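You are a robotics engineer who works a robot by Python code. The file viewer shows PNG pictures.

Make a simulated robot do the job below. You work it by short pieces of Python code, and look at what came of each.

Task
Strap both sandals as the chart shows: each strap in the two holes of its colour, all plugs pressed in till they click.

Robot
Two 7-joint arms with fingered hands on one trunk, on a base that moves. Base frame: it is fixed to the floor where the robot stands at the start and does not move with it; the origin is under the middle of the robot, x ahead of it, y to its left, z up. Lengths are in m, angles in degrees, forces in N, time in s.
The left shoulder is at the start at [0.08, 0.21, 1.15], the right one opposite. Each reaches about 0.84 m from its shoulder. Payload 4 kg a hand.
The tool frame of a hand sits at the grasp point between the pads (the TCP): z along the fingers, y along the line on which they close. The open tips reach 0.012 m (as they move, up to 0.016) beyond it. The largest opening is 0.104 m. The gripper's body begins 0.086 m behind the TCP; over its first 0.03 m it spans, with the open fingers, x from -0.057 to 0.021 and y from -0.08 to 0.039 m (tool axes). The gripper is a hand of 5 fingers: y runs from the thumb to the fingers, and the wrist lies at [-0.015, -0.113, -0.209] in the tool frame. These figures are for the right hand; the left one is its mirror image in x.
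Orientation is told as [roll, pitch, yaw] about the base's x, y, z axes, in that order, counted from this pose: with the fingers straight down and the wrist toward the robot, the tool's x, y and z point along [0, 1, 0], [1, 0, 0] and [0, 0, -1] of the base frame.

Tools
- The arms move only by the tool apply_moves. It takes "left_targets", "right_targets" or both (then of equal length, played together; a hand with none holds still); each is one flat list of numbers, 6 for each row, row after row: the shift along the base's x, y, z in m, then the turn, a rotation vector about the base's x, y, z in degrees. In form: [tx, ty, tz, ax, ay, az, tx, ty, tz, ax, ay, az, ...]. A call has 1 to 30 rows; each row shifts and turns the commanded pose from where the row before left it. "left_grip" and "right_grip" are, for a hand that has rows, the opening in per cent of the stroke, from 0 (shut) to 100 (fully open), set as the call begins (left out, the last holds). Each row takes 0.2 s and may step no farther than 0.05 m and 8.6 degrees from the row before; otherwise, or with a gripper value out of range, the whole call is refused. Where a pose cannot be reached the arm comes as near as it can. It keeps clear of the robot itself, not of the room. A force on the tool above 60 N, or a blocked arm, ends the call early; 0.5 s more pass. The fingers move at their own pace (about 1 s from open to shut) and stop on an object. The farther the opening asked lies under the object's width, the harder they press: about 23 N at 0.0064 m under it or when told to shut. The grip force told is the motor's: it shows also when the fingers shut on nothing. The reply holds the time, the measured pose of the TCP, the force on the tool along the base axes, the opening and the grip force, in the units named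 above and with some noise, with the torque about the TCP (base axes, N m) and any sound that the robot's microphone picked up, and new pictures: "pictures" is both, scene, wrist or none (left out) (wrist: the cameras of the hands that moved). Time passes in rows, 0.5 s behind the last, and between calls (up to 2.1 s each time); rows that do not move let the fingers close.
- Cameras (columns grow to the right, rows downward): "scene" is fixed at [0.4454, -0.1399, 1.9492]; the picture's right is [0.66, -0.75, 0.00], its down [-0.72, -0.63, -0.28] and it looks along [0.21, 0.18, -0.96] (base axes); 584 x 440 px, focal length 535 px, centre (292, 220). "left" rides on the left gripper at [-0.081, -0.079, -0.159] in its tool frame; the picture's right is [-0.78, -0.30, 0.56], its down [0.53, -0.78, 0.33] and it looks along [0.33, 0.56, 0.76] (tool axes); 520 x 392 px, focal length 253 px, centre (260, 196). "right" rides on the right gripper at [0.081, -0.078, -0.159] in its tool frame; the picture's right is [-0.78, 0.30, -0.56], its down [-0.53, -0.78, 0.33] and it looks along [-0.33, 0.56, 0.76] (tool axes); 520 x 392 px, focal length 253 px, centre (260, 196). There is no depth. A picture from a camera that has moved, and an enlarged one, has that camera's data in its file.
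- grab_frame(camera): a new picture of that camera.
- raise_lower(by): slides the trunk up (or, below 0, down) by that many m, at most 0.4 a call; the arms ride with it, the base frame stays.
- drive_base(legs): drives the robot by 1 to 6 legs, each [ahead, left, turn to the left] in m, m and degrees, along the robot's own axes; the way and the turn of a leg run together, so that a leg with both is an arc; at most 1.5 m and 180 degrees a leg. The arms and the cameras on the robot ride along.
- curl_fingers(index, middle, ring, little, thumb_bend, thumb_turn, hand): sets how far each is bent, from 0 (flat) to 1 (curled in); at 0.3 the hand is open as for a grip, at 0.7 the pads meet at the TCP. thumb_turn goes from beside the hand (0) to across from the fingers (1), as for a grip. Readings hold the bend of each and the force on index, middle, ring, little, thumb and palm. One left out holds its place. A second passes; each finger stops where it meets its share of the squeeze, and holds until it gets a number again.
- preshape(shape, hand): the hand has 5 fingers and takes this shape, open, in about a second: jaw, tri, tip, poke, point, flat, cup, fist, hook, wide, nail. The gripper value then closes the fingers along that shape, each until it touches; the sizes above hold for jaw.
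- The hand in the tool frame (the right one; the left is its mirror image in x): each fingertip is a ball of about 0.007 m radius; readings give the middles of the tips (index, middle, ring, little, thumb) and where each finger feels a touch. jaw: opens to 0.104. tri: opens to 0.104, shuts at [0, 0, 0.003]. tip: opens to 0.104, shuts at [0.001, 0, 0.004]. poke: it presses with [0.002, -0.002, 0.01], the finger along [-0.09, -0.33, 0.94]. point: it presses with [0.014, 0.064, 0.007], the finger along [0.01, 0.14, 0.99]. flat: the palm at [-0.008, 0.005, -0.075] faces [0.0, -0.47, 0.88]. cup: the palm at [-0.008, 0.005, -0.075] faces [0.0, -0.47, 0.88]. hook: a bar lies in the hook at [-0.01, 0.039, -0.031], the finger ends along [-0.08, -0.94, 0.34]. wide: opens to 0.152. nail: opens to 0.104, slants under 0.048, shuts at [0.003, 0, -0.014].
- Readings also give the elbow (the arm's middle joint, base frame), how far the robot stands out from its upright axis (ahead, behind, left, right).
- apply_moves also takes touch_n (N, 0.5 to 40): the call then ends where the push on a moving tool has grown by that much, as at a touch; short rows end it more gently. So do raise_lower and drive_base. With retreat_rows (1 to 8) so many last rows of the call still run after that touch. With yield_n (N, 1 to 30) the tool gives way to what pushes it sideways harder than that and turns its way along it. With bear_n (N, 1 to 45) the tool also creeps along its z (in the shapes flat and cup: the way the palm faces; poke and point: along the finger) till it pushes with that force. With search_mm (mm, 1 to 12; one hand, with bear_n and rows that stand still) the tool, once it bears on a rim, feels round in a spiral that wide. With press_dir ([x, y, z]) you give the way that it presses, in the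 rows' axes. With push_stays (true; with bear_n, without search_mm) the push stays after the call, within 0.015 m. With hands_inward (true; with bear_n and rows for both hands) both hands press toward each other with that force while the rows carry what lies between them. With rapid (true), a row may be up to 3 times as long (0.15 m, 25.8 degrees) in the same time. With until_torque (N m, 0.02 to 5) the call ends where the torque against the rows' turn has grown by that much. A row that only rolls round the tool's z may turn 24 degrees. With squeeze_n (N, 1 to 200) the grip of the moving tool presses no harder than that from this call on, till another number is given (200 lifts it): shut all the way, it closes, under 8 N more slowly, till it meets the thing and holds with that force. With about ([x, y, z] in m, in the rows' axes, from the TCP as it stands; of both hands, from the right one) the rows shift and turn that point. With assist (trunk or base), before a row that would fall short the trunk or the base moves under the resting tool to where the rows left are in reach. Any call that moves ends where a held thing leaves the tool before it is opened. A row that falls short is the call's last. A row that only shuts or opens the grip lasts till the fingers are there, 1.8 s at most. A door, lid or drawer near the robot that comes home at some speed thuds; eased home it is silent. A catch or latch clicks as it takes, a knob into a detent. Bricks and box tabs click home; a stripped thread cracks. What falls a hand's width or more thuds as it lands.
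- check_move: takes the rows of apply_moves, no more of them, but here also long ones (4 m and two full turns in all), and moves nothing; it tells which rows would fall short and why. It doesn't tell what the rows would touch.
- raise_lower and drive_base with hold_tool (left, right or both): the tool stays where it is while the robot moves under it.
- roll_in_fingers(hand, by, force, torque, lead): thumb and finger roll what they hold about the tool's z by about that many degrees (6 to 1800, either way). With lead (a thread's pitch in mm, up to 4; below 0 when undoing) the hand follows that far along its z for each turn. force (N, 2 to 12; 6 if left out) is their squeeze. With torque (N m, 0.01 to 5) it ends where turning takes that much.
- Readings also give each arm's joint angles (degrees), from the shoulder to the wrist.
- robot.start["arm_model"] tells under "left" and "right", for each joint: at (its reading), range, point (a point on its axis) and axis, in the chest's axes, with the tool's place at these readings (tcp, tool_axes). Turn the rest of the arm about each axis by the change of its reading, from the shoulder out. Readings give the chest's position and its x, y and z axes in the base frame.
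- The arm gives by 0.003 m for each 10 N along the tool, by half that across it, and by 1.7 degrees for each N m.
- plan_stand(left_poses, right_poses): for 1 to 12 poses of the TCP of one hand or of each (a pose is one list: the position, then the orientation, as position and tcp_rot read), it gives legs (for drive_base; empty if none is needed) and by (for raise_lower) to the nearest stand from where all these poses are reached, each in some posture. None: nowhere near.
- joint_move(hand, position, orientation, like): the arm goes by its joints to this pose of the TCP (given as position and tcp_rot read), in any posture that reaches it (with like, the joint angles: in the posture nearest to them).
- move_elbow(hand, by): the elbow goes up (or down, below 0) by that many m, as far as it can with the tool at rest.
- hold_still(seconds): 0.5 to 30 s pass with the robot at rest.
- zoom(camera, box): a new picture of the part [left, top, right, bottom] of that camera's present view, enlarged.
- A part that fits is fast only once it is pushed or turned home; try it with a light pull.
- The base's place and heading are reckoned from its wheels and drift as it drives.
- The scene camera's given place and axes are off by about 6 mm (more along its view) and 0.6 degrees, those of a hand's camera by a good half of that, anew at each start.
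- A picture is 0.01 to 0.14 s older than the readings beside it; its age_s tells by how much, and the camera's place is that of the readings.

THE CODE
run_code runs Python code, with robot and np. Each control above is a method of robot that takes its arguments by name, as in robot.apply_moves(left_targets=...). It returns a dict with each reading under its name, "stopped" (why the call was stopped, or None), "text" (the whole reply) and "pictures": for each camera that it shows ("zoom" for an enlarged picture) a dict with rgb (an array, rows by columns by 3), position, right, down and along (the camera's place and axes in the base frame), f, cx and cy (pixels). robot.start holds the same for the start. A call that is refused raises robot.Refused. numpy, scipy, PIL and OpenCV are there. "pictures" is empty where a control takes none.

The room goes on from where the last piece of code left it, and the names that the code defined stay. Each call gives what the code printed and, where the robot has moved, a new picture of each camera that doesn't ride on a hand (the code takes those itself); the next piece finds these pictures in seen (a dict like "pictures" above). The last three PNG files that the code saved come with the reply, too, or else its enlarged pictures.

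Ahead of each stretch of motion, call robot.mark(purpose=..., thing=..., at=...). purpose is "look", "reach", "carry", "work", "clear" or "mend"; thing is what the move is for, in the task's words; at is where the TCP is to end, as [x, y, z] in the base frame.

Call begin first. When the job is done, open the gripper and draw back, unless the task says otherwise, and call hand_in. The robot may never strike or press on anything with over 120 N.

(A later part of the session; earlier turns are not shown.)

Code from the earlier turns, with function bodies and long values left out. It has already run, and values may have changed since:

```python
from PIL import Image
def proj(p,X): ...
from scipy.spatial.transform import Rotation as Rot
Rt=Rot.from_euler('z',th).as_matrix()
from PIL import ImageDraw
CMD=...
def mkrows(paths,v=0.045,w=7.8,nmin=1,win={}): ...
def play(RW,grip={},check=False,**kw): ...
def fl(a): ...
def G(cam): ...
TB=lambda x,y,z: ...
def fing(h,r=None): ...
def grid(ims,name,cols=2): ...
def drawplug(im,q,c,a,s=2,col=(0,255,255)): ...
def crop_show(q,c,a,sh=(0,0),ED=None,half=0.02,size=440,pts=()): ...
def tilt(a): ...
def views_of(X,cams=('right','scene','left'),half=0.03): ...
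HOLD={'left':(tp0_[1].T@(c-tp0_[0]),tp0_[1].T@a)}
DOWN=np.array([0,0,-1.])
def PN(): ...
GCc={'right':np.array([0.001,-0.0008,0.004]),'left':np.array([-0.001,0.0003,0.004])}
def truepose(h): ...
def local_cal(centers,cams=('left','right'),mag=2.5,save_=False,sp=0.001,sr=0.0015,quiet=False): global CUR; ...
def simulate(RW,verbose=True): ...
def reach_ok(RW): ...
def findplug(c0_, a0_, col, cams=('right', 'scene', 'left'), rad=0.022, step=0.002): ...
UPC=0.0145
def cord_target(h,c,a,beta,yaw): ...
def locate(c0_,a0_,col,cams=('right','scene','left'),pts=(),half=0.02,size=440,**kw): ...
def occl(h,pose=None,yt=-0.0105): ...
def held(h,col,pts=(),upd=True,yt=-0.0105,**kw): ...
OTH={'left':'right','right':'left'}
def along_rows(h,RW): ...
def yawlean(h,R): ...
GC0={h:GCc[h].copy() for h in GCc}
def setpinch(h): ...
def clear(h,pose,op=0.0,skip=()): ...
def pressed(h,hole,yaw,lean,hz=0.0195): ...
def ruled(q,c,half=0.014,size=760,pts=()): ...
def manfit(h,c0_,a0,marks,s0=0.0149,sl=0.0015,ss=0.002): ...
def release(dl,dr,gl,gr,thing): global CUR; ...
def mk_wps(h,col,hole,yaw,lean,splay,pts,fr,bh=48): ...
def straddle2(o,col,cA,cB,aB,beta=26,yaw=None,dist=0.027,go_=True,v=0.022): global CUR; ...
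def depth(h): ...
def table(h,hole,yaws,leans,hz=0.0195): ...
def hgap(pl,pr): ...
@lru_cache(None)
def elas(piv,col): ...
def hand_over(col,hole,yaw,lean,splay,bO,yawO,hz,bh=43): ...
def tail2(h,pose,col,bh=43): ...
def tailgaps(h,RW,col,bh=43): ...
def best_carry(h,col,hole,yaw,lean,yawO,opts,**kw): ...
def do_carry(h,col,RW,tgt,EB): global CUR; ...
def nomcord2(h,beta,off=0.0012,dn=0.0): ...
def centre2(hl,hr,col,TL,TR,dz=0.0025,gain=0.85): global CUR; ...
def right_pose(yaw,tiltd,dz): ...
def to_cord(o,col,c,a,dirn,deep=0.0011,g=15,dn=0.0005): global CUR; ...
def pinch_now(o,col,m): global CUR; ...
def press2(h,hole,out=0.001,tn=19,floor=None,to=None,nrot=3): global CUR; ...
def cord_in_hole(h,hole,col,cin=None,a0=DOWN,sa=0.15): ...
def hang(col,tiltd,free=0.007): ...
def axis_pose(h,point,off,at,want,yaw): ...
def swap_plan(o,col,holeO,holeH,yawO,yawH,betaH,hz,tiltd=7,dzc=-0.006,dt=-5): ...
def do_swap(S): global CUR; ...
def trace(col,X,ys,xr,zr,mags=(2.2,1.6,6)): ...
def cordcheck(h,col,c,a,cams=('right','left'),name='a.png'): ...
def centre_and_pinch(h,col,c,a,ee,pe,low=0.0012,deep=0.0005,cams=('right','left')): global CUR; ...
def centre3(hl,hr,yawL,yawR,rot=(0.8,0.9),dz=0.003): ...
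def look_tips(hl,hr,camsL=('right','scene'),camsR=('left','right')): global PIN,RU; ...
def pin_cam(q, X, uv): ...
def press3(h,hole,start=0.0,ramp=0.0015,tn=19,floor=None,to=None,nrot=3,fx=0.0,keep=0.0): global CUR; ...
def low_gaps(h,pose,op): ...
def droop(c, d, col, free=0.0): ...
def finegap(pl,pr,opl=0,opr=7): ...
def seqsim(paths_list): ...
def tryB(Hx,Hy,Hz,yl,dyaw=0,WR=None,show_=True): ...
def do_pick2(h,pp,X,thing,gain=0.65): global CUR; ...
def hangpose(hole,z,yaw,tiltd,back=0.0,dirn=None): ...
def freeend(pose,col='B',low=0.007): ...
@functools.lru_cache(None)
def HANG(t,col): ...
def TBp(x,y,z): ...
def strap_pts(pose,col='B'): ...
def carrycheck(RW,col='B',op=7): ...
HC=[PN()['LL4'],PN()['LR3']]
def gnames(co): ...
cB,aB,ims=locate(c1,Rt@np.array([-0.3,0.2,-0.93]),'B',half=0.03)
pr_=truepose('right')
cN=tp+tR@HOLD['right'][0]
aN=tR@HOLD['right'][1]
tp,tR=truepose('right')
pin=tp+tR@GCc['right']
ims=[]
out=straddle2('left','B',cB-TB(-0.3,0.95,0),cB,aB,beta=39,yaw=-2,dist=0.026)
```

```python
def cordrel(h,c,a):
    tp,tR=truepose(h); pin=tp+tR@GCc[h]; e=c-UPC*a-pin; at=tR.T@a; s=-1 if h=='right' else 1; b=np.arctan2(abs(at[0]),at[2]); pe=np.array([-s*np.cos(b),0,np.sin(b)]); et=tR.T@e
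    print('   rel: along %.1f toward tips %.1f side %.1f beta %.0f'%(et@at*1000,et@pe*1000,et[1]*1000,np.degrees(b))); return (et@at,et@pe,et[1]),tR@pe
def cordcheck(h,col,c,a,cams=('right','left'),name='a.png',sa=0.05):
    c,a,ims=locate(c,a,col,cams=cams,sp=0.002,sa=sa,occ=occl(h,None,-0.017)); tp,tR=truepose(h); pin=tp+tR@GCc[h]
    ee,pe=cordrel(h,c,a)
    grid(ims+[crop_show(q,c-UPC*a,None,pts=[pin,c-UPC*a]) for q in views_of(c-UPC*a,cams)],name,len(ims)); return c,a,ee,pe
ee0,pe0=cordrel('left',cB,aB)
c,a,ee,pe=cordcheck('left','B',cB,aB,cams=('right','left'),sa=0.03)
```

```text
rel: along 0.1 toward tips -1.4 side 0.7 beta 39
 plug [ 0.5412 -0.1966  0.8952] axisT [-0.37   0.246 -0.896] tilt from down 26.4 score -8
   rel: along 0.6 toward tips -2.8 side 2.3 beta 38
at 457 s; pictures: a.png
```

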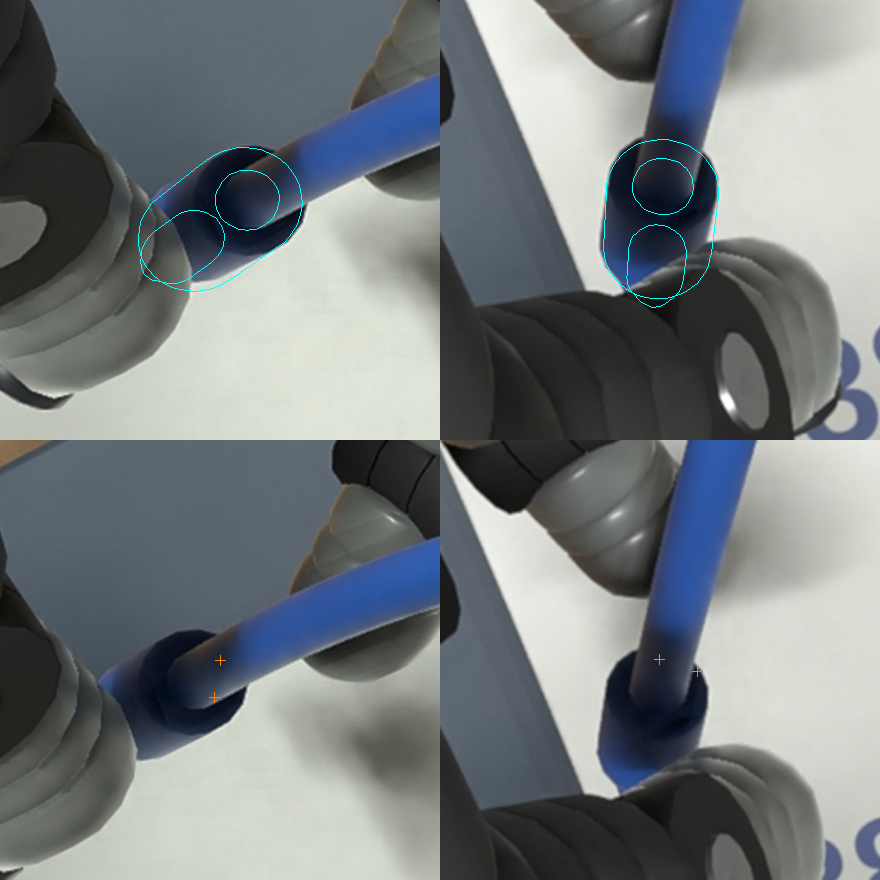

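```python
tp,tR=truepose('left'); m=a*0.0010+pe*(-0.0016)+tR[:,1]*0.0015
play({'left':np.array([np.r_[m,0,0,0]])}); CUR={}; local_cal(HC)
c,a,ee,pe=cordcheck('left','B',c,aB,cams=('right','left'),sa=0.03)
```

```text
t 457.8 stopped: None {}
  left T [ 0.5472 -0.1985  0.9102] err mm [ 0.2 -1.1 -0.9] deg 0.1 F [ 0.5 -0.8 -0.3] w 0.0153 gf 0.1 elbow [0.37 0.14 1.02] q [51, 64, -77, 111, 62, -86, 74]
  | left joints allow a turn about the tool's z of: [210.0, -140.0] | stops so far: 1
   corr left 2 holes [-0.2 -0.1 -0.1] rms 0.20 | right 2 holes [ 0.5 -0.4  0.4] rms 0.29
 plug [ 0.5415 -0.1968  0.8957] axisT [-0.362  0.239 -0.901] tilt from down 25.7 score -8
   rel: along -2.9 toward tips -1.5 side -0.4 beta 38
at 458 s; pictures: scene, a.png
```

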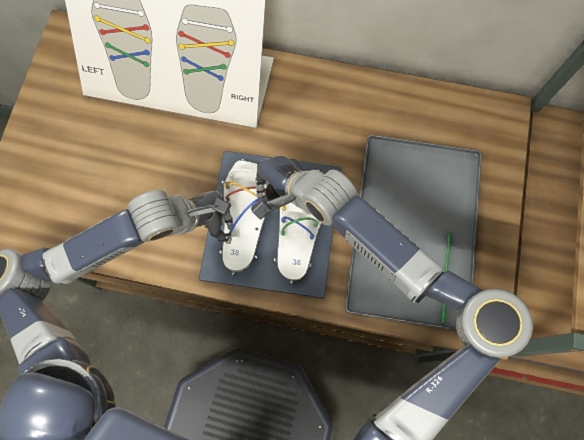

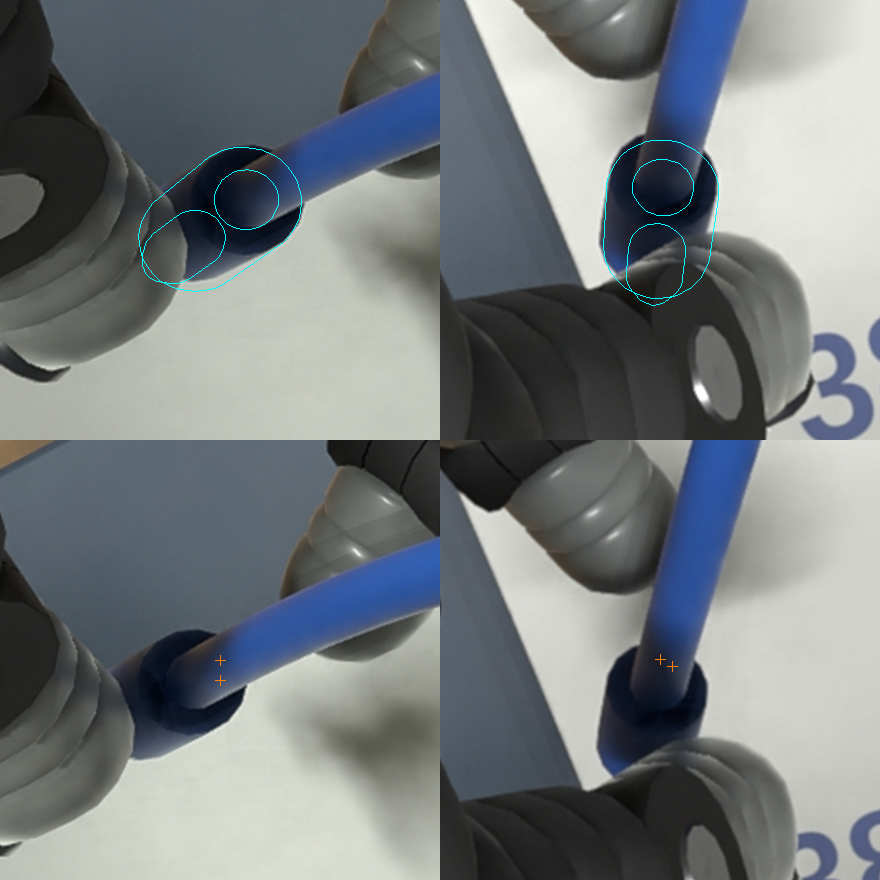

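```python
play({'left':np.zeros((3,6))},{'left':0},squeeze_n=6); CUR={}; fing('left'); local_cal(HC,quiet=True); setpinch('left')
nomcord2('left',38,0.0,-0.0018)
tp,tR=truepose('left'); cN=tp+tR@HOLD['left'][0]; aN=tR@HOLD['left'][1]; pin=tp+tR@GCc['left']
grid([crop_show(q,cN,aN,pts=[pin]) for q in views_of(cN)],'a.png',3)
```

```text
t 459.4 stopped: None {}
  left T [ 0.5472 -0.1985  0.9102] err mm [ 0.2 -1.1 -0.9] deg 0.3 F [-0.6  0.2  0.4] w 0.0 gf 5.5 elbow [0.37 0.14 1.02] q [51, 64, -77, 111, 62, -86, 74]
  | left joints allow a turn about the tool's z of: [210.0, -140.0] | stops so far: 1
   idx [-1.7  6.1  4. ] thumb [ -0.8 -10.    3.7] forces [0.0, 0.1, 0.0, 0.0, 0.1, 0.0] []
   pinch y left -0.8
at 459 s; pictures: scene, a.png
```

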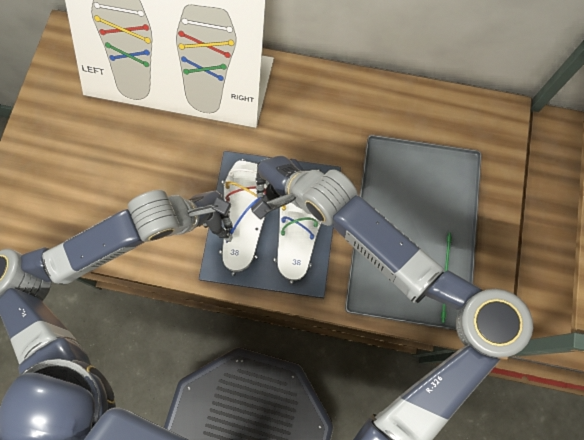

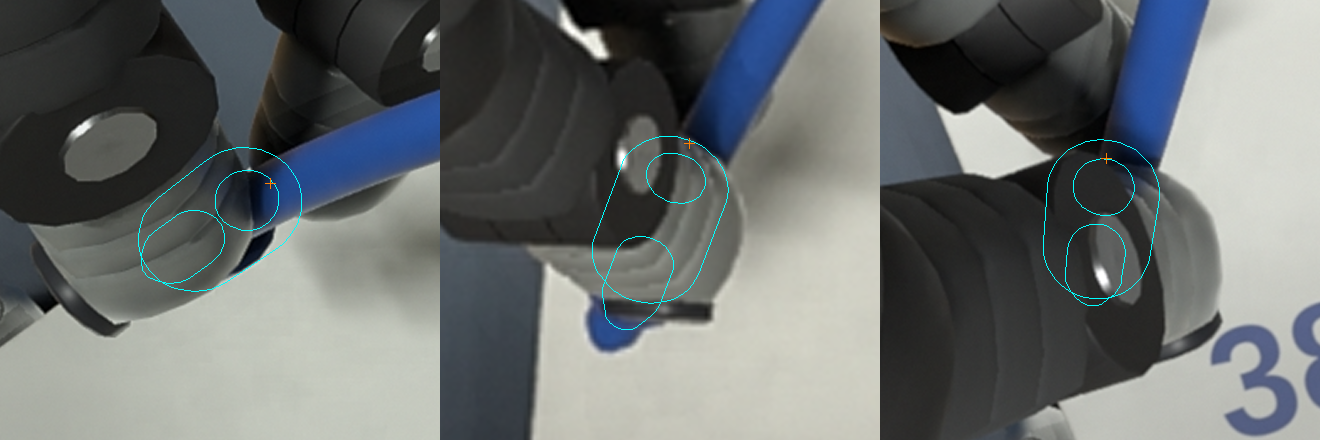

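```python
nomcord2('left',38,0.002,-0.001); nomcord2('right',59,0.0005,-0.0012)
def swap_plan2(o,col,holeO,holeH,yawO,yawH,betaH,hz,tiltd=7,dzc=-0.004,dt=-3,back=0.0,verbose=True,db=8):
    h=OTH[o]; N=PN(); ch=N[holeH]-N[holeO]; ch/=np.linalg.norm(ch)
    pin=N[holeO]+(0,0,hz)-back*ch; po=axis_pose(o,pin,GCc[o],HOLD[o][1],np.cos(np.radians(tiltd))*DOWN-np.sin(np.radians(tiltd))*ch,yawO)
    x,z,t=HANG(tiltd,col); cE=pin+x*ch+(0,0,z+dzc); t+=dt; aE=np.sin(np.radians(t))*ch+np.cos(np.radians(t))*DOWN
    s=-1 if h=='right' else 1; b=np.degrees(np.arctan2(abs(HOLD[h][1][0]),HOLD[h][1][2])); b1=max(b-db,betaH)
    p1=cord_target(h,cE,aE,b1,yawH) if np.linalg.norm(HOLD[h][0]-GCc[h])>0.009 else axis_pose(h,cE,HOLD[h][0],np.array([s*np.sin(np.radians(b1)),0,np.cos(np.radians(b1))]),aE,yawH)
    p2=cord_target(h,cE,aE,betaH,yawH)
    gg=hgap(*((p2,po) if h=='left' else (po,p2)))
    if not verbose: return gg,np.round(yawlean(o,po[1])),np.round(yawlean(h,p2[1])),clear(h,p2,7)[0][0]
    RW1=mkrows({o:[po],h:[p1]},v=0.018,w=5.5); g1=simulate(RW1); ok=reach_ok(RW1)
    keep={k:list(v) for k,v in CMD.items()}; CMD[o]=list(po); CMD[h]=list(p1); RW2=mkrows({h:[p2]},v=0.012,w=7); g2=min(hgap(*((p_,po) if h=='left' else (po,p_))) for p_ in along_rows(h,RW2)); cl=[clear(h,p_,8)[0][0][0] for p_ in along_rows(h,RW2)]
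    CMD.update(keep)
    print('   free plug',(Rt.T@cE).round(3),round(t),'holder',np.round(yawlean(o,po[1])),'taker',np.round(yawlean(h,p1[1])),np.round(yawlean(h,p2[1])),'gaps %.3f %.3f'%(g1,g2),ok,len(RW1[h]),len(RW2[h]),cl)
    return dict(RW1=RW1,RW2=RW2,cE=cE,aE=aE,ch=ch,ok=ok and g1>0.015 and g2>0.015,p2=p2,h=h,o=o,col=col)
for tl in (8,12):
  for yo in (-10,-25):
    for yh in (22,35,45):
        for bh in (18,22):
            print(tl,yo,yh,bh,swap_plan2('left','B','LL4','LR3',yo,yh,bh,0.085,tl,back=0.014,verbose=False))
for ln in (16,18,20,22): print(ln,[(yr,clear('right',pressed('right','LR3',yr,ln))[0]) for yr in (5,0,-5)])
```

```text
8 -10 22 18 (np.float64(0.030411003489702503), array([-7., 31.,  5.]), array([ 22., -14.,  -0.]), (np.float64(6.4), 'LY', 'index'))
8 -10 22 22 (np.float64(0.026331292593035), array([-7., 31.,  5.]), array([ 22., -10.,  -0.]), (np.float64(6.4), 'LY', 'index'))
8 -10 35 18 (np.float64(0.028818720340436), array([-7., 31.,  5.]), array([ 33., -14.,   6.]), (np.float64(5.8), 'LY', 'index'))
8 -10 35 22 (np.float64(0.026218737403192357), array([-7., 31.,  5.]), array([ 33., -10.,   6.]), (np.float64(5.7), 'LY', 'index'))
8 -10 45 18 (np.float64(0.02495512832137213), array([-7., 31.,  5.]), array([ 41., -12.,  10.]), (np.float64(6.0), 'LY', 'index'))
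8 -10 45 22 (np.float64(0.027446543393923186), array([-7., 31.,  5.]), array([41., -9., 10.]), (np.float64(5.8), 'LY', 'index'))
8 -25 22 18 (np.float64(0.02404940227502063), array([-21.,  32.,   7.]), array([ 22., -14.,  -0.]), (np.float64(6.4), 'LY', 'index'))
8 -25 22 22 (np.float64(0.0296817003989545), array([-21.,  32.,   7.]), array([ 22., -10.,  -0.]), (np.float64(6.4), 'LY', 'index'))
8 -25 35 18 (np.float64(0.01766444089433855), array([-21.,  32.,   7.]), array([ 33., -14.,   6.]), (np.float64(5.8), 'LY', 'index'))
8 -25 35 22 (np.float64(0.02304351035084516), array([-21.,  32.,   7.]), array([ 33., -10.,   6.]), (np.float64(5.7), 'LY', 'index'))
8 -25 45 18 (np.float64(0.012351624776633693), array([-21.,  32.,   7.]), array([ 41., -12.,  10.]), (np.float64(6.0), 'LY', 'index'))
8 -25 45 22 (np.float64(0.01747629676993509), array([-21.,  32.,   7.]), array([41., -9., 10.]), (np.float64(5.8), 'LY', 'index'))
12 -10 22 18 (np.float64(0.023859062117521826), array([-6., 28.,  7.]), array([ 22., -13.,  -0.]), (np.float64(4.3), 'LY', 'index'))
12 -10 22 22 (np.float64(0.026984006117012526), array([-6., 28.,  7.]), array([22., -9., -0.]), (np.float64(4.3), 'LY', 'index'))
12 -10 35 18 (np.float64(0.028031926385930092), array([-6., 28.,  7.]), array([ 33., -12.,   5.]), (np.float64(3.9), 'LY', 'index'))
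12 -10 35 22 (np.float64(0.025020900005093587), array([-6., 28.,  7.]), array([33., -8.,  5.]), (np.float64(3.7), 'LY', 'index'))
12 -10 45 18 (np.float64(0.023236114496116234), array([-6., 28.,  7.]), array([ 42., -11.,  10.]), (np.float64(4.4), 'LY', 'index'))
12 -10 45 22 (np.float64(0.024856809894110942), array([-6., 28.,  7.]), array([41., -7., 10.]), (np.float64(4.0), 'LY', 'index'))
12 -25 22 18 (np.float64(0.02249814543564875), array([-19.,  29.,  10.]), array([ 22., -13.,  -0.]), (np.float64(4.3), 'LY', 'index'))
12 -25 22 22 (np.float64(0.028119777638583393), array([-19.,  29.,  10.]), array([22., -9., -0.]), (np.float64(4.3), 'LY', 'index'))
12 -25 35 18 (np.float64(0.01606718636521777), array([-19.,  29.,  10.]), array([ 33., -12.,   5.]), (np.float64(3.9), 'LY', 'index'))
12 -25 35 22 (np.float64(0.0214281956413208), array([-19.,  29.,  10.]), array([33., -8.,  5.]), (np.float64(3.7), 'LY', 'index'))
12 -25 45 18 (np.float64(0.010747703134412992), array([-19.,  29.,  10.]), array([ 42., -11.,  10.]), (np.float64(4.4), 'LY', 'index'))
12 -25 45 22 (np.float64(0.015848685117855157), array([-19.,  29.,  10.]), array([41., -7., 10.]), (np.float64(4.0), 'LY', 'index'))
16 [(5, [(np.float64(-3.5), 'LY', 'index'), (np.float64(1.9), 'RY', 'little')]), (0, [(np.float64(-1.8), 'LY', 'index'), (np.float64(5.3), 'RY', 'little')]), (-5, [(np.float64(-0.5), 'LY', 'index'), (np.float64(4.9), 'RB', 'little')])]
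18 [(5, [(np.float64(-3.0), 'LY', 'index'), (np.float64(0.1), 'RY', 'little')]), (0, [(np.float64(-1.5), 'LY', 'index'), (np.float64(3.6), 'RB', 'little')]), (-5, [(np.float64(-0.0), 'LY', 'index'), (np.float64(2.4), 'RB', 'little')])]
20 [(5, [(np.float64(-2.5), 'LY', 'index'), (np.float64(-1.3), 'RY', 'little')]), (0, [(np.float64(-1.2), 'LY', 'index'), (np.float64(1.5), 'RB', 'little')]), (-5, [(np.float64(-0.0), 'RB', 'little'), (np.float64(0.4), 'LY', 'index')])]
22 [(5, [(np.float64(-2.3), 'LY', 'index'), (np.float64(-2.1), 'RY', 'little')]), (0, [(np.float64(-0.8), 'LY', 'index'), (np.float64(-0.5), 'RB', 'little')]), (-5, [(np.float64(-2.5), 'RB', 'little'), (np.float64(0.9), 'LY', 'index')])]
at 459 s; pictures: none, as the robot has not moved
```

```python
for k in CMD: CMD[k]=list(truepose(k))
S=swap_plan2('left','B','LL4','LR3',-10,25,18,0.100,10,back=0.012,db=18)
for pl_,pr_ in zip(along_rows('left',S['RW1']),along_rows('right',S['RW1'])): print('   pinch dist %.3f'%np.linalg.norm(pl_[0]+pl_[1]@GCc['left']-pr_[0]-pr_[1]@GCc['right']),end='')
print()
if S['ok']:
    robot.mark(purpose='carry',thing='blue strap',at=fl(along_rows('left',S['RW1'])[-1][0])); r=play(S['RW1']); CUR={}; fing('left'); fing('right'); local_cal(HC)
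    ims=[]
    for h in ('left','right'):
        tp,tR=truepose(h); cN=tp+tR@HOLD[h][0]; aN=tR@HOLD[h][1]; pin=tp+tR@GCc[h]
        ims+=[crop_show(q,cN,aN,pts=[pin]) for q in views_of(cN)]
    grid(ims,'a.png',3)
```

```text
sim left 6 rows q [62, 62, -72, 112, 67, -74, 49] err 0.0000 margin 30 elbow [0.33 0.17 1.  ] gaps: table 0.120 post 0.569 shelf 0.579
  sim right 6 rows q [17, 103, -108, 87, 84, -40, 51] err 0.0000 margin 21 elbow [ 0.4  -0.61  1.23] gaps: table 0.170 post 0.115 shelf 0.151
  arm-arm gap min 0.019 at row 1, end 0.044
   free plug [ 0.611 -0.266  0.913] 31 holder [-6. 29.  6.] taker [24. 10.  1.] [ 25. -13.   1.] gaps 0.019 0.025 True 6 5 [np.float64(13.1), np.float64(13.1), np.float64(13.1), np.float64(13.2), np.float64(13.2)]
   pinch dist 0.100   pinch dist 0.093   pinch dist 0.088   pinch dist 0.089   pinch dist 0.093   pinch dist 0.096
t 461.5 stopped: None {}
  left T [ 0.572  -0.1738  0.9571] err mm [-2.4 -2.4  1.9] deg 0.4 F [0.5 0.2 0. ] w 0.0 gf 5.9 elbow [0.33 0.17 1.  ] q [62, 61, -72, 113, 66, -75, 50]
  right T [ 0.6109 -0.2587  0.9263] err mm [-0.3  0.4 -2.5] deg 0.6 F [0.3 0.1 0.5] w 0.0 gf 6.4 elbow [ 0.4  -0.61  1.23] q [16, 103, -108, 88, 82, -40, 53]
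  | left joints allow a turn about the tool's z of: [190.0, -160.0] | right joints allow a turn about the tool's z of: [130.0, -120.0] | stops so far: 1
   idx [-1.7  6.1  4. ] thumb [  0.5 -11.6   3.8] forces [0.1, 0.0, 0.1, 0.0, 0.1, 0.0] []
   idx [1.  6.9 5. ] thumb [ 0.2 -8.5  4.1] forces [0.2, 0.0, 0.0, 0.0, 0.0, 0.1] []
   corr left 2 holes [-1.   0.4  0.2] rms 0.38 | right 4 holes [-0.8 -0.3  0.5] rms 0.36
at 462 s; pictures: scene, a.png
```

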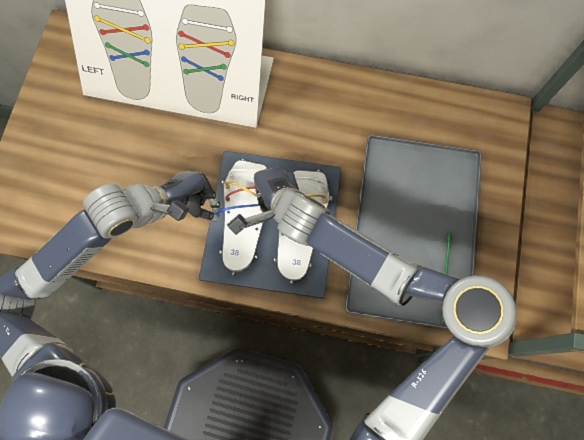

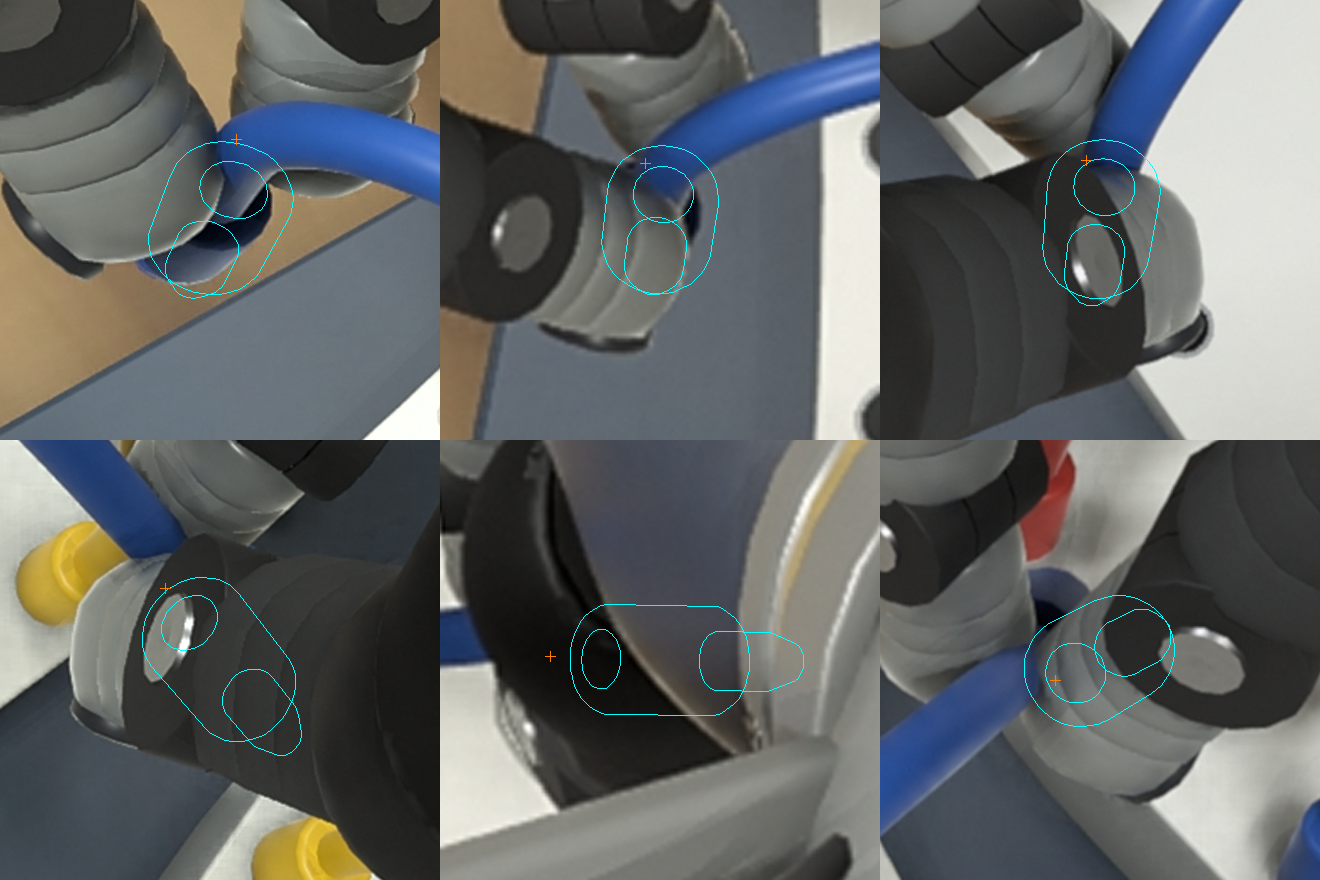

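```python
robot.mark(purpose='mend',thing='regrip the blue strap just above its plug',at=fl(S['p2'][0])); play(S['RW2'],{'right':17}); CUR={}; GCc['right']=GC0['right'].copy(); fing('left'); local_cal(HC)
c0=findplug(S['cE'],S['aE'],'B',cams=('right','left'),rad=0.018); print((Rt.T@c0).round(4))
c,a,ims=locate(c0,S['aE'],'B',cams=('right','left'),sa=0.15,occ=occl('right',None,-0.017),half=0.03); ee,pe=cordrel('right',c,a)
tp,tR=truepose('left'); cN=tp+tR@HOLD['left'][0]; aN=tR@HOLD['left'][1]; pin=tp+tR@GCc['left']
grid(ims+[crop_show(q,cN,aN,pts=[pin]) for q in views_of(cN,('right','left'))],'a.png',2)
for cam in ('right','left'):
    Image.fromarray(np.asarray(G(cam)['rgb']).astype(np.uint8)).resize((1040,784),Image.BICUBIC).save(cam+'.png')
```

```text
t 463.0 stopped: None {}
  right T [ 0.6095 -0.2563  0.9274] err mm [-1.   1.3 -1.8] deg 0.3 F [-0.4 -0.2  0.2] w 0.0196 gf 0.1 elbow [ 0.42 -0.54  1.25] q [3, 108, -113, 88, 69, -58, 62]
  | right joints allow a turn about the tool's z of: [70.0, -130.0] | stops so far: 1
   idx [-1.7  6.1  4. ] thumb [  0.5 -11.6   3.8] forces [0.1, 0.0, 0.0, 0.0, 0.1, 0.0] []
   corr left 2 holes [-1.   0.4  0.2] rms 0.38 | right 4 holes [-0.  -0.6  0.8] rms 0.32
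[ 0.618  -0.2483  0.9007]
 plug [ 0.6173 -0.2482  0.9004] axisT [ 0.285 -0.475 -0.833] tilt from down 33.6 score -14
   rel: along 2.8 toward tips 16.6 side 10.0 beta 20
at 463 s; pictures: scene, a.png, right.png, left.png
```

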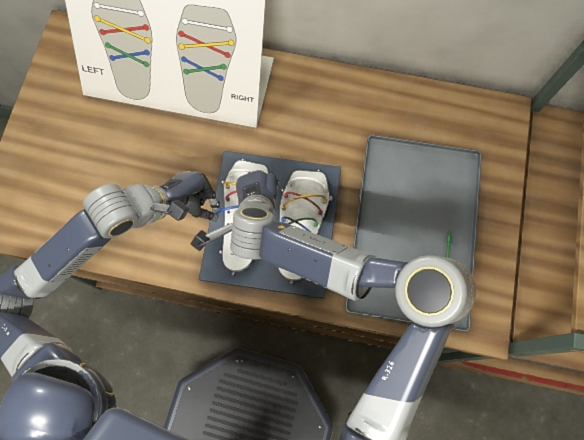

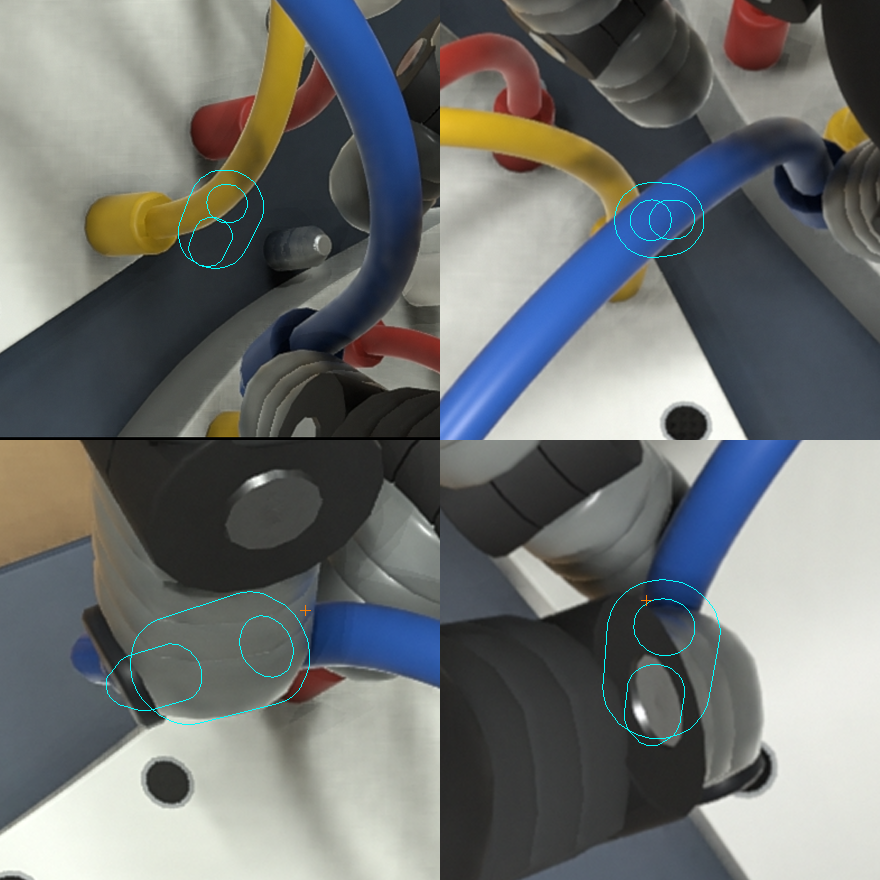

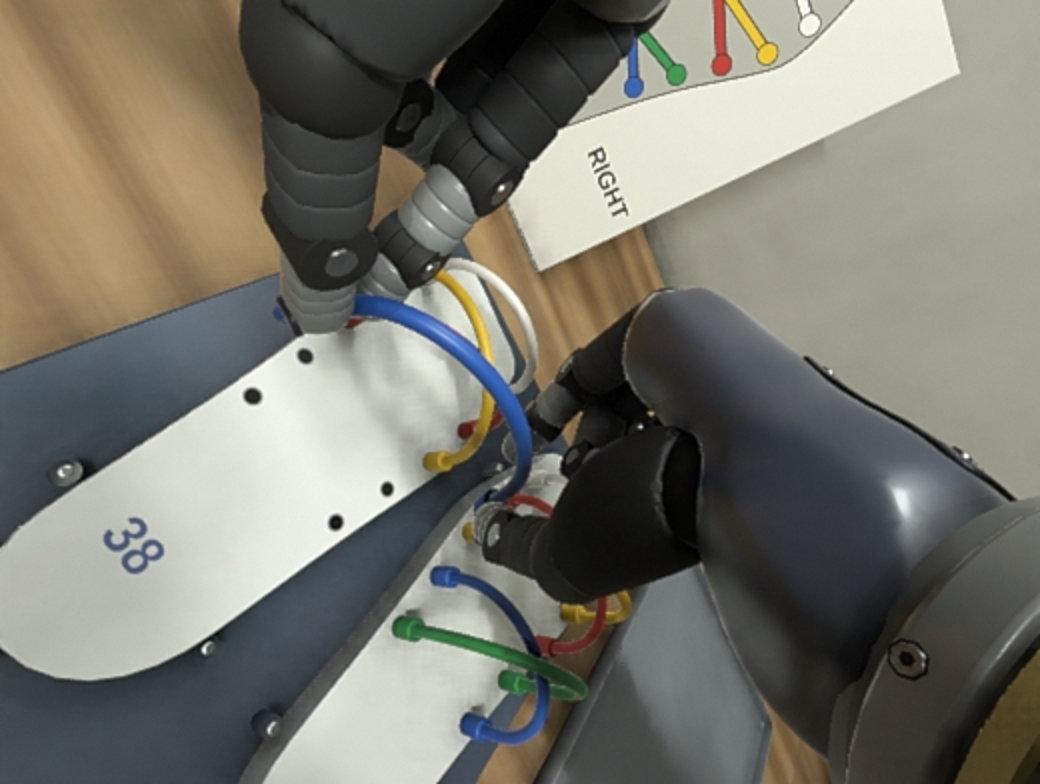

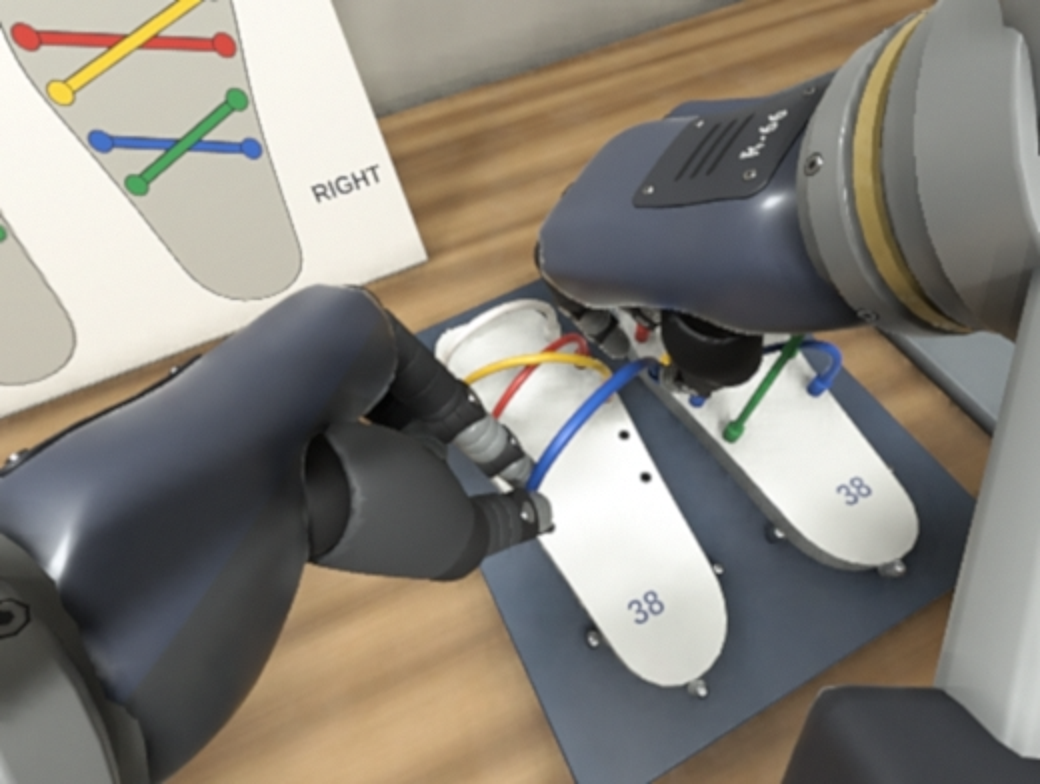

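```python
tp,tR=truepose('right'); pin=tp+tR@GCc['right']; X=pin+(0,0,-0.006)
V={q['cam']:q for q in views_of(X,('right','left'))}; RU={'right':{k:ruled(V[k],X,half=0.022,size=700) for k in V}}
ims=[]
for k in V:
    im,q2=RU['right'][k]; im=im.copy(); d=ImageDraw.Draw(im); x,y=proj(q2,pin); d.line([(x-6,y),(x+6,y)],fill=(255,128,0)); d.line([(x,y-6),(x,y+6)],fill=(255,128,0)); ims.append(im)
grid(ims,'a.png',2)
```

```text
at 463 s; pictures: a.png
```

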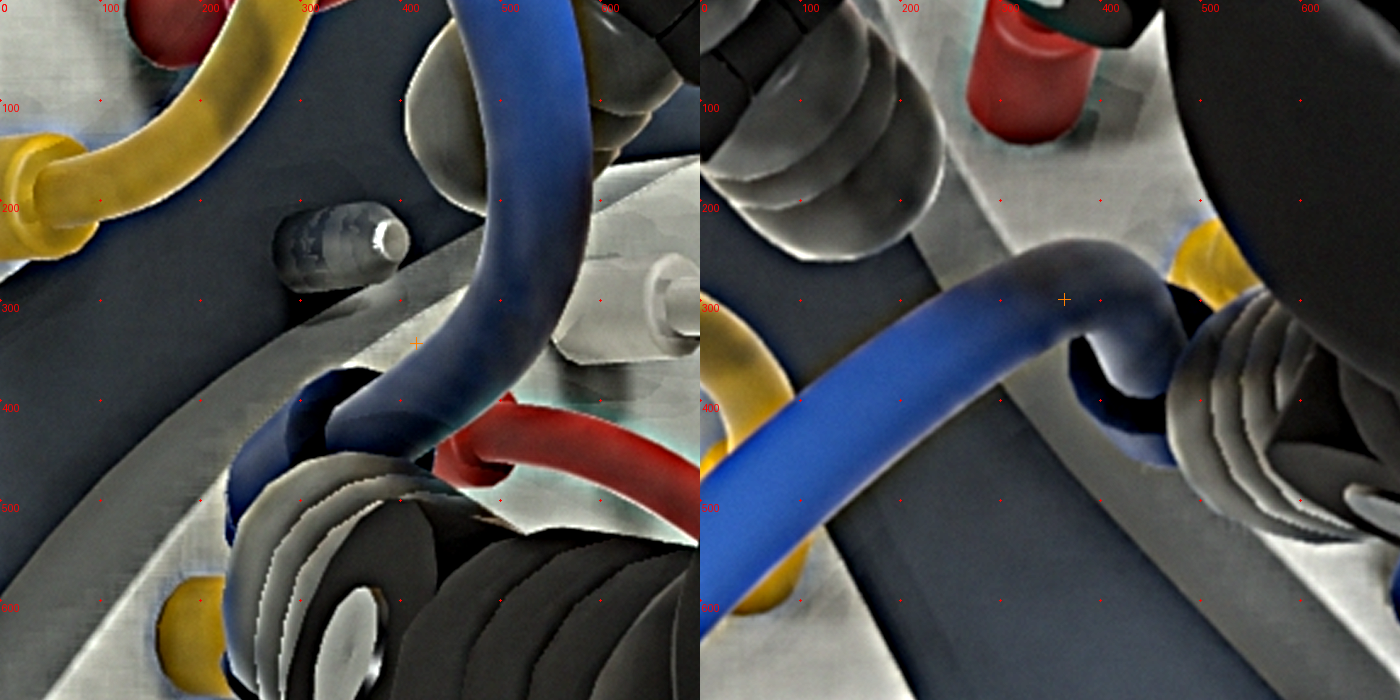

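```python
qr=RU['right']['right'][1]; ql=RU['right']['left'][1]
def tri2(obs):
    A=np.zeros((3,3));b=np.zeros(3)
    for q,(u,v) in obs:
        d=q['along']+(u-q['cx'])/q['f']*q['right']+(v-q['cy'])/q['f']*q['down']; d/=np.linalg.norm(d); M=np.eye(3)-np.outer(d,d); A+=M; b+=M@q['position']
    X=np.linalg.solve(A,b); return X,[np.round(proj(q,X)-uv,1) for q,uv in obs]
top,res=tri2([(qr,(362,440)),(ql,(443,358))]); print((Rt.T@top).round(4),res)
marks=[(qr,dict(collar=[(228,497),(240,460),(270,420),(300,388),(330,372),(360,367),(436,450)],cord=[(326,432)])),(ql,dict(collar=[(368,355),(372,390),(390,425),(420,455),(465,467),(475,284),(500,298)],cord=[(420,392),(450,398)]))]
a0=Rt@np.array([-0.1,-0.45,-0.88]); a0/=np.linalg.norm(a0)
c,a=manfit('right',top+0.007*a0,a0,marks,sl=0.05,ss=0.05); ee,pe=cordrel('right',c,a)
ims=[]
for k in ('right','left'):
    im,q2=RU['right'][k]; im=im.copy(); drawplug(im,q2,c,a,1); d=ImageDraw.Draw(im)
    for X_ in (pin,c-UPC*a): x,y=proj(q2,X_); d.line([(x-6,y),(x+6,y)],fill=(255,128,0)); d.line([(x,y-6),(x,y+6)],fill=(255,128,0))
    ims.append(im)
grid(ims,'a.png',2)
```

```text
[ 0.6055 -0.2609  0.9192] [array([-0.6, -0.9]), array([ 1. , -0.5])]
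   right [ 0.6058 -0.2634  0.9143] axisT [ 0.151 -0.431 -0.89 ] tilt from down 27.2 beta 14 res [-0.5 -1.6 -0.1  0.3 -0.9 -0.6 -0.4 -0.5 -0.1  0.   1.7  1.6 -0.1  0.
 -0.6 -0.2 -1.  -0.1  0.1  0.1 -0. ] tip sd mm [0.6 0.4 0.6]
   rel: along -4.1 toward tips 0.3 side -5.5 beta 14
at 463 s; pictures: a.png
```

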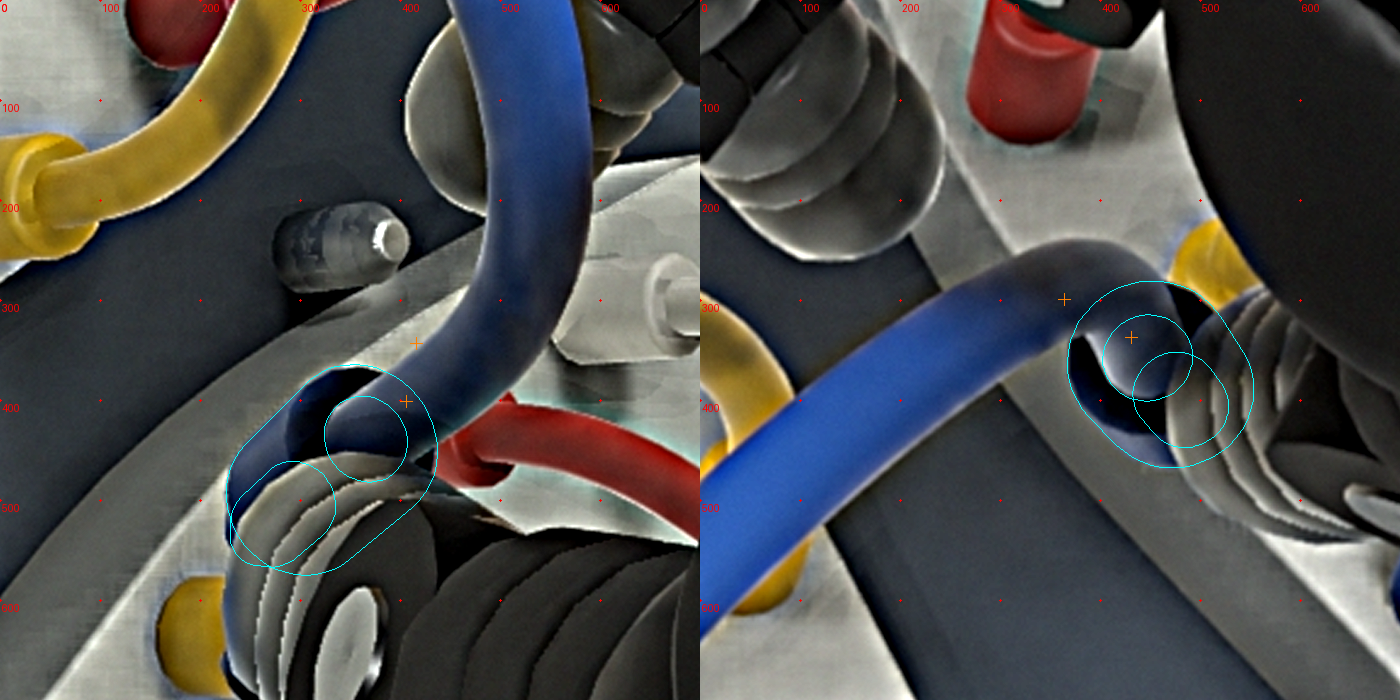

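```python
for ln in (14,18): print(ln,[round(hgap(pressed('left','LL4',yl,40),pressed('right','LR3',-3,ln)),3) for yl in (0,-10,-20)])
tp,tR=truepose('right'); gp=cord_target('right',c,a,18,25)
at_=gp[1].T@a; pe_=gp[1]@np.array([np.cos(np.radians(18)),0,np.sin(np.radians(18))])
tgt=gp[0]+a*0.0008+pe_*0.0004+gp[1][:,1]*0.0015
rv=np.degrees(Rot.from_matrix(gp[1]@tR.T).as_rotvec()); print((Rt.T@(tgt-tp)*1000).round(1),rv.round(1),np.round(yawlean('right',gp[1])))
play({'right':np.array([np.r_[tgt-tp,rv]])}); CUR={}; local_cal(HC)
c,a,ee,pe=cordcheck('right','B',c,a,sa=0.05)
```

```text
14 [np.float64(0.02), np.float64(0.03), np.float64(0.036)]
18 [np.float64(0.032), np.float64(0.037), np.float64(0.036)]
[-4.3  0.1  2.7] [ 1.   4.4 -0.6] [24. -9.  2.]
t 463.6 stopped: None {}
  right T [ 0.6056 -0.2584  0.9296] err mm [-0.7 -0.9 -2.3] deg 0.5 F [0.4 0.9 0.3] w 0.0196 gf 0.0 elbow [ 0.42 -0.55  1.25] q [5, 107, -111, 88, 72, -56, 60]
  | right joints allow a turn about the tool's z of: [80.0, -120.0] | stops so far: 1
   corr left 2 holes [-0.9  0.3  0.2] rms 0.36 | right 4 holes [ 0.4 -1.2  0.8] rms 0.42
 plug [ 0.603  -0.2665  0.9141] axisT [ 0.176 -0.44  -0.881] tilt from down 28.3 score -4
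   rel: along -0.2 toward tips -1.9 side -5.7 beta 19
at 464 s; pictures: scene, a.png
```

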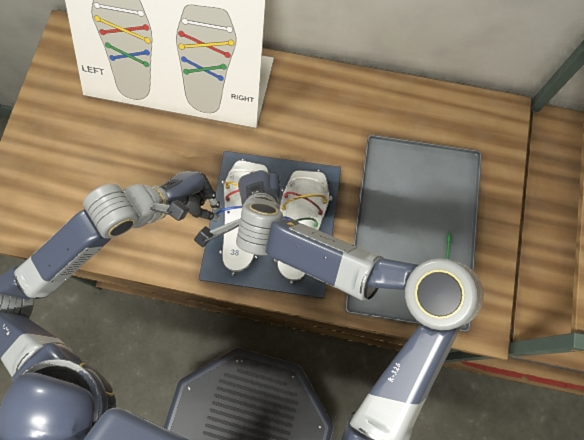

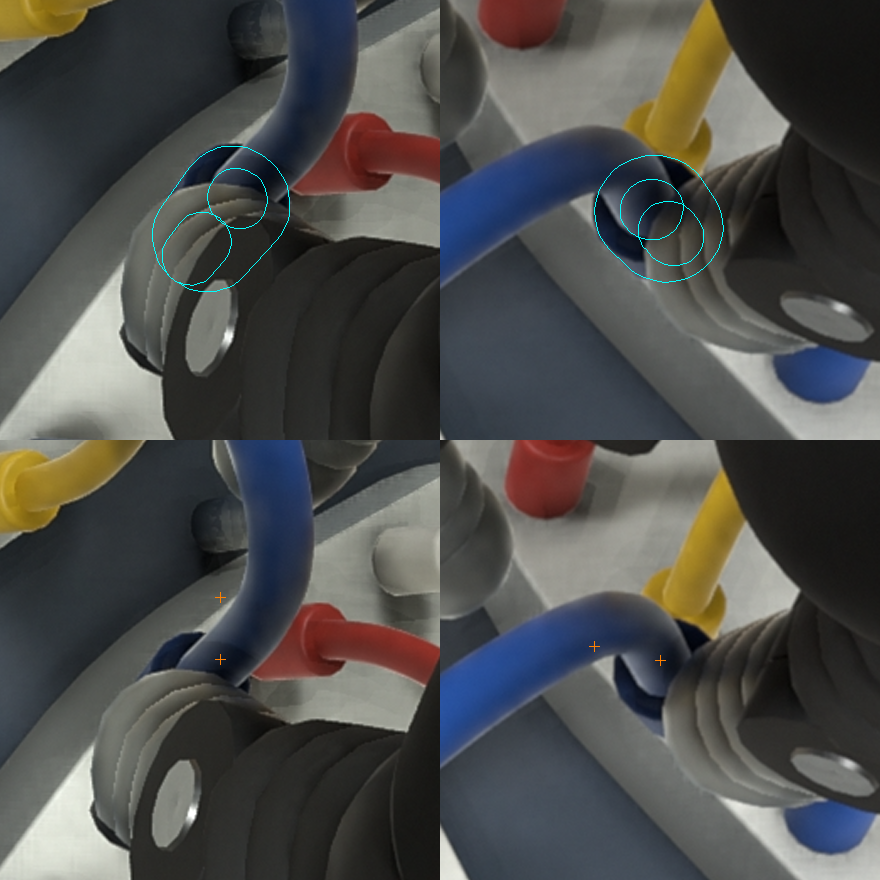

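```python
c,a,ee,pe=centre_and_pinch('right','B',c,a,(ee[0],ee[1],0.0),pe,low=0.0008,deep=0.0005)
```

```text
t 464.3 stopped: None {}
  right T [ 0.6069 -0.2575  0.9303] err mm [ 0.1  1.4 -1.7] deg 0.5 F [-0.3 -0.5 -0.2] w 0.0196 gf 0.2 elbow [ 0.42 -0.56  1.25] q [5, 108, -111, 88, 72, -56, 60]
  | right joints allow a turn about the tool's z of: [80.0, -120.0] | stops so far: 1
   corr left 2 holes [-1.   0.4  0.2] rms 0.38 | right 4 holes [ 0.6 -0.5  0.2] rms 0.24
 plug [ 0.6031 -0.2665  0.9147] axisT [ 0.194 -0.438 -0.878] tilt from down 28.7 score 3
   rel: along -1.5 toward tips -0.7 side -6.1 beta 19
t 466.0 stopped: None {}
  right T [ 0.6068 -0.2573  0.9304] err mm [-0.1  1.6 -1.6] deg 0.5 F [-0.2  0.2 -0.6] w 0.0 gf 6.3 elbow [ 0.42 -0.56  1.25] q [5, 108, -111, 88, 72, -56, 60]
  | right joints allow a turn about the tool's z of: [80.0, -120.0] | stops so far: 1
   idx [1.  5.2 3.4] thumb [  0.2 -10.4   4.7] forces [0.1, 0.0, 0.0, 0.1, 0.1, 0.1] []
   pinch y right -2.5
   CLOSED
at 466 s; pictures: scene, a.png, b.png
```

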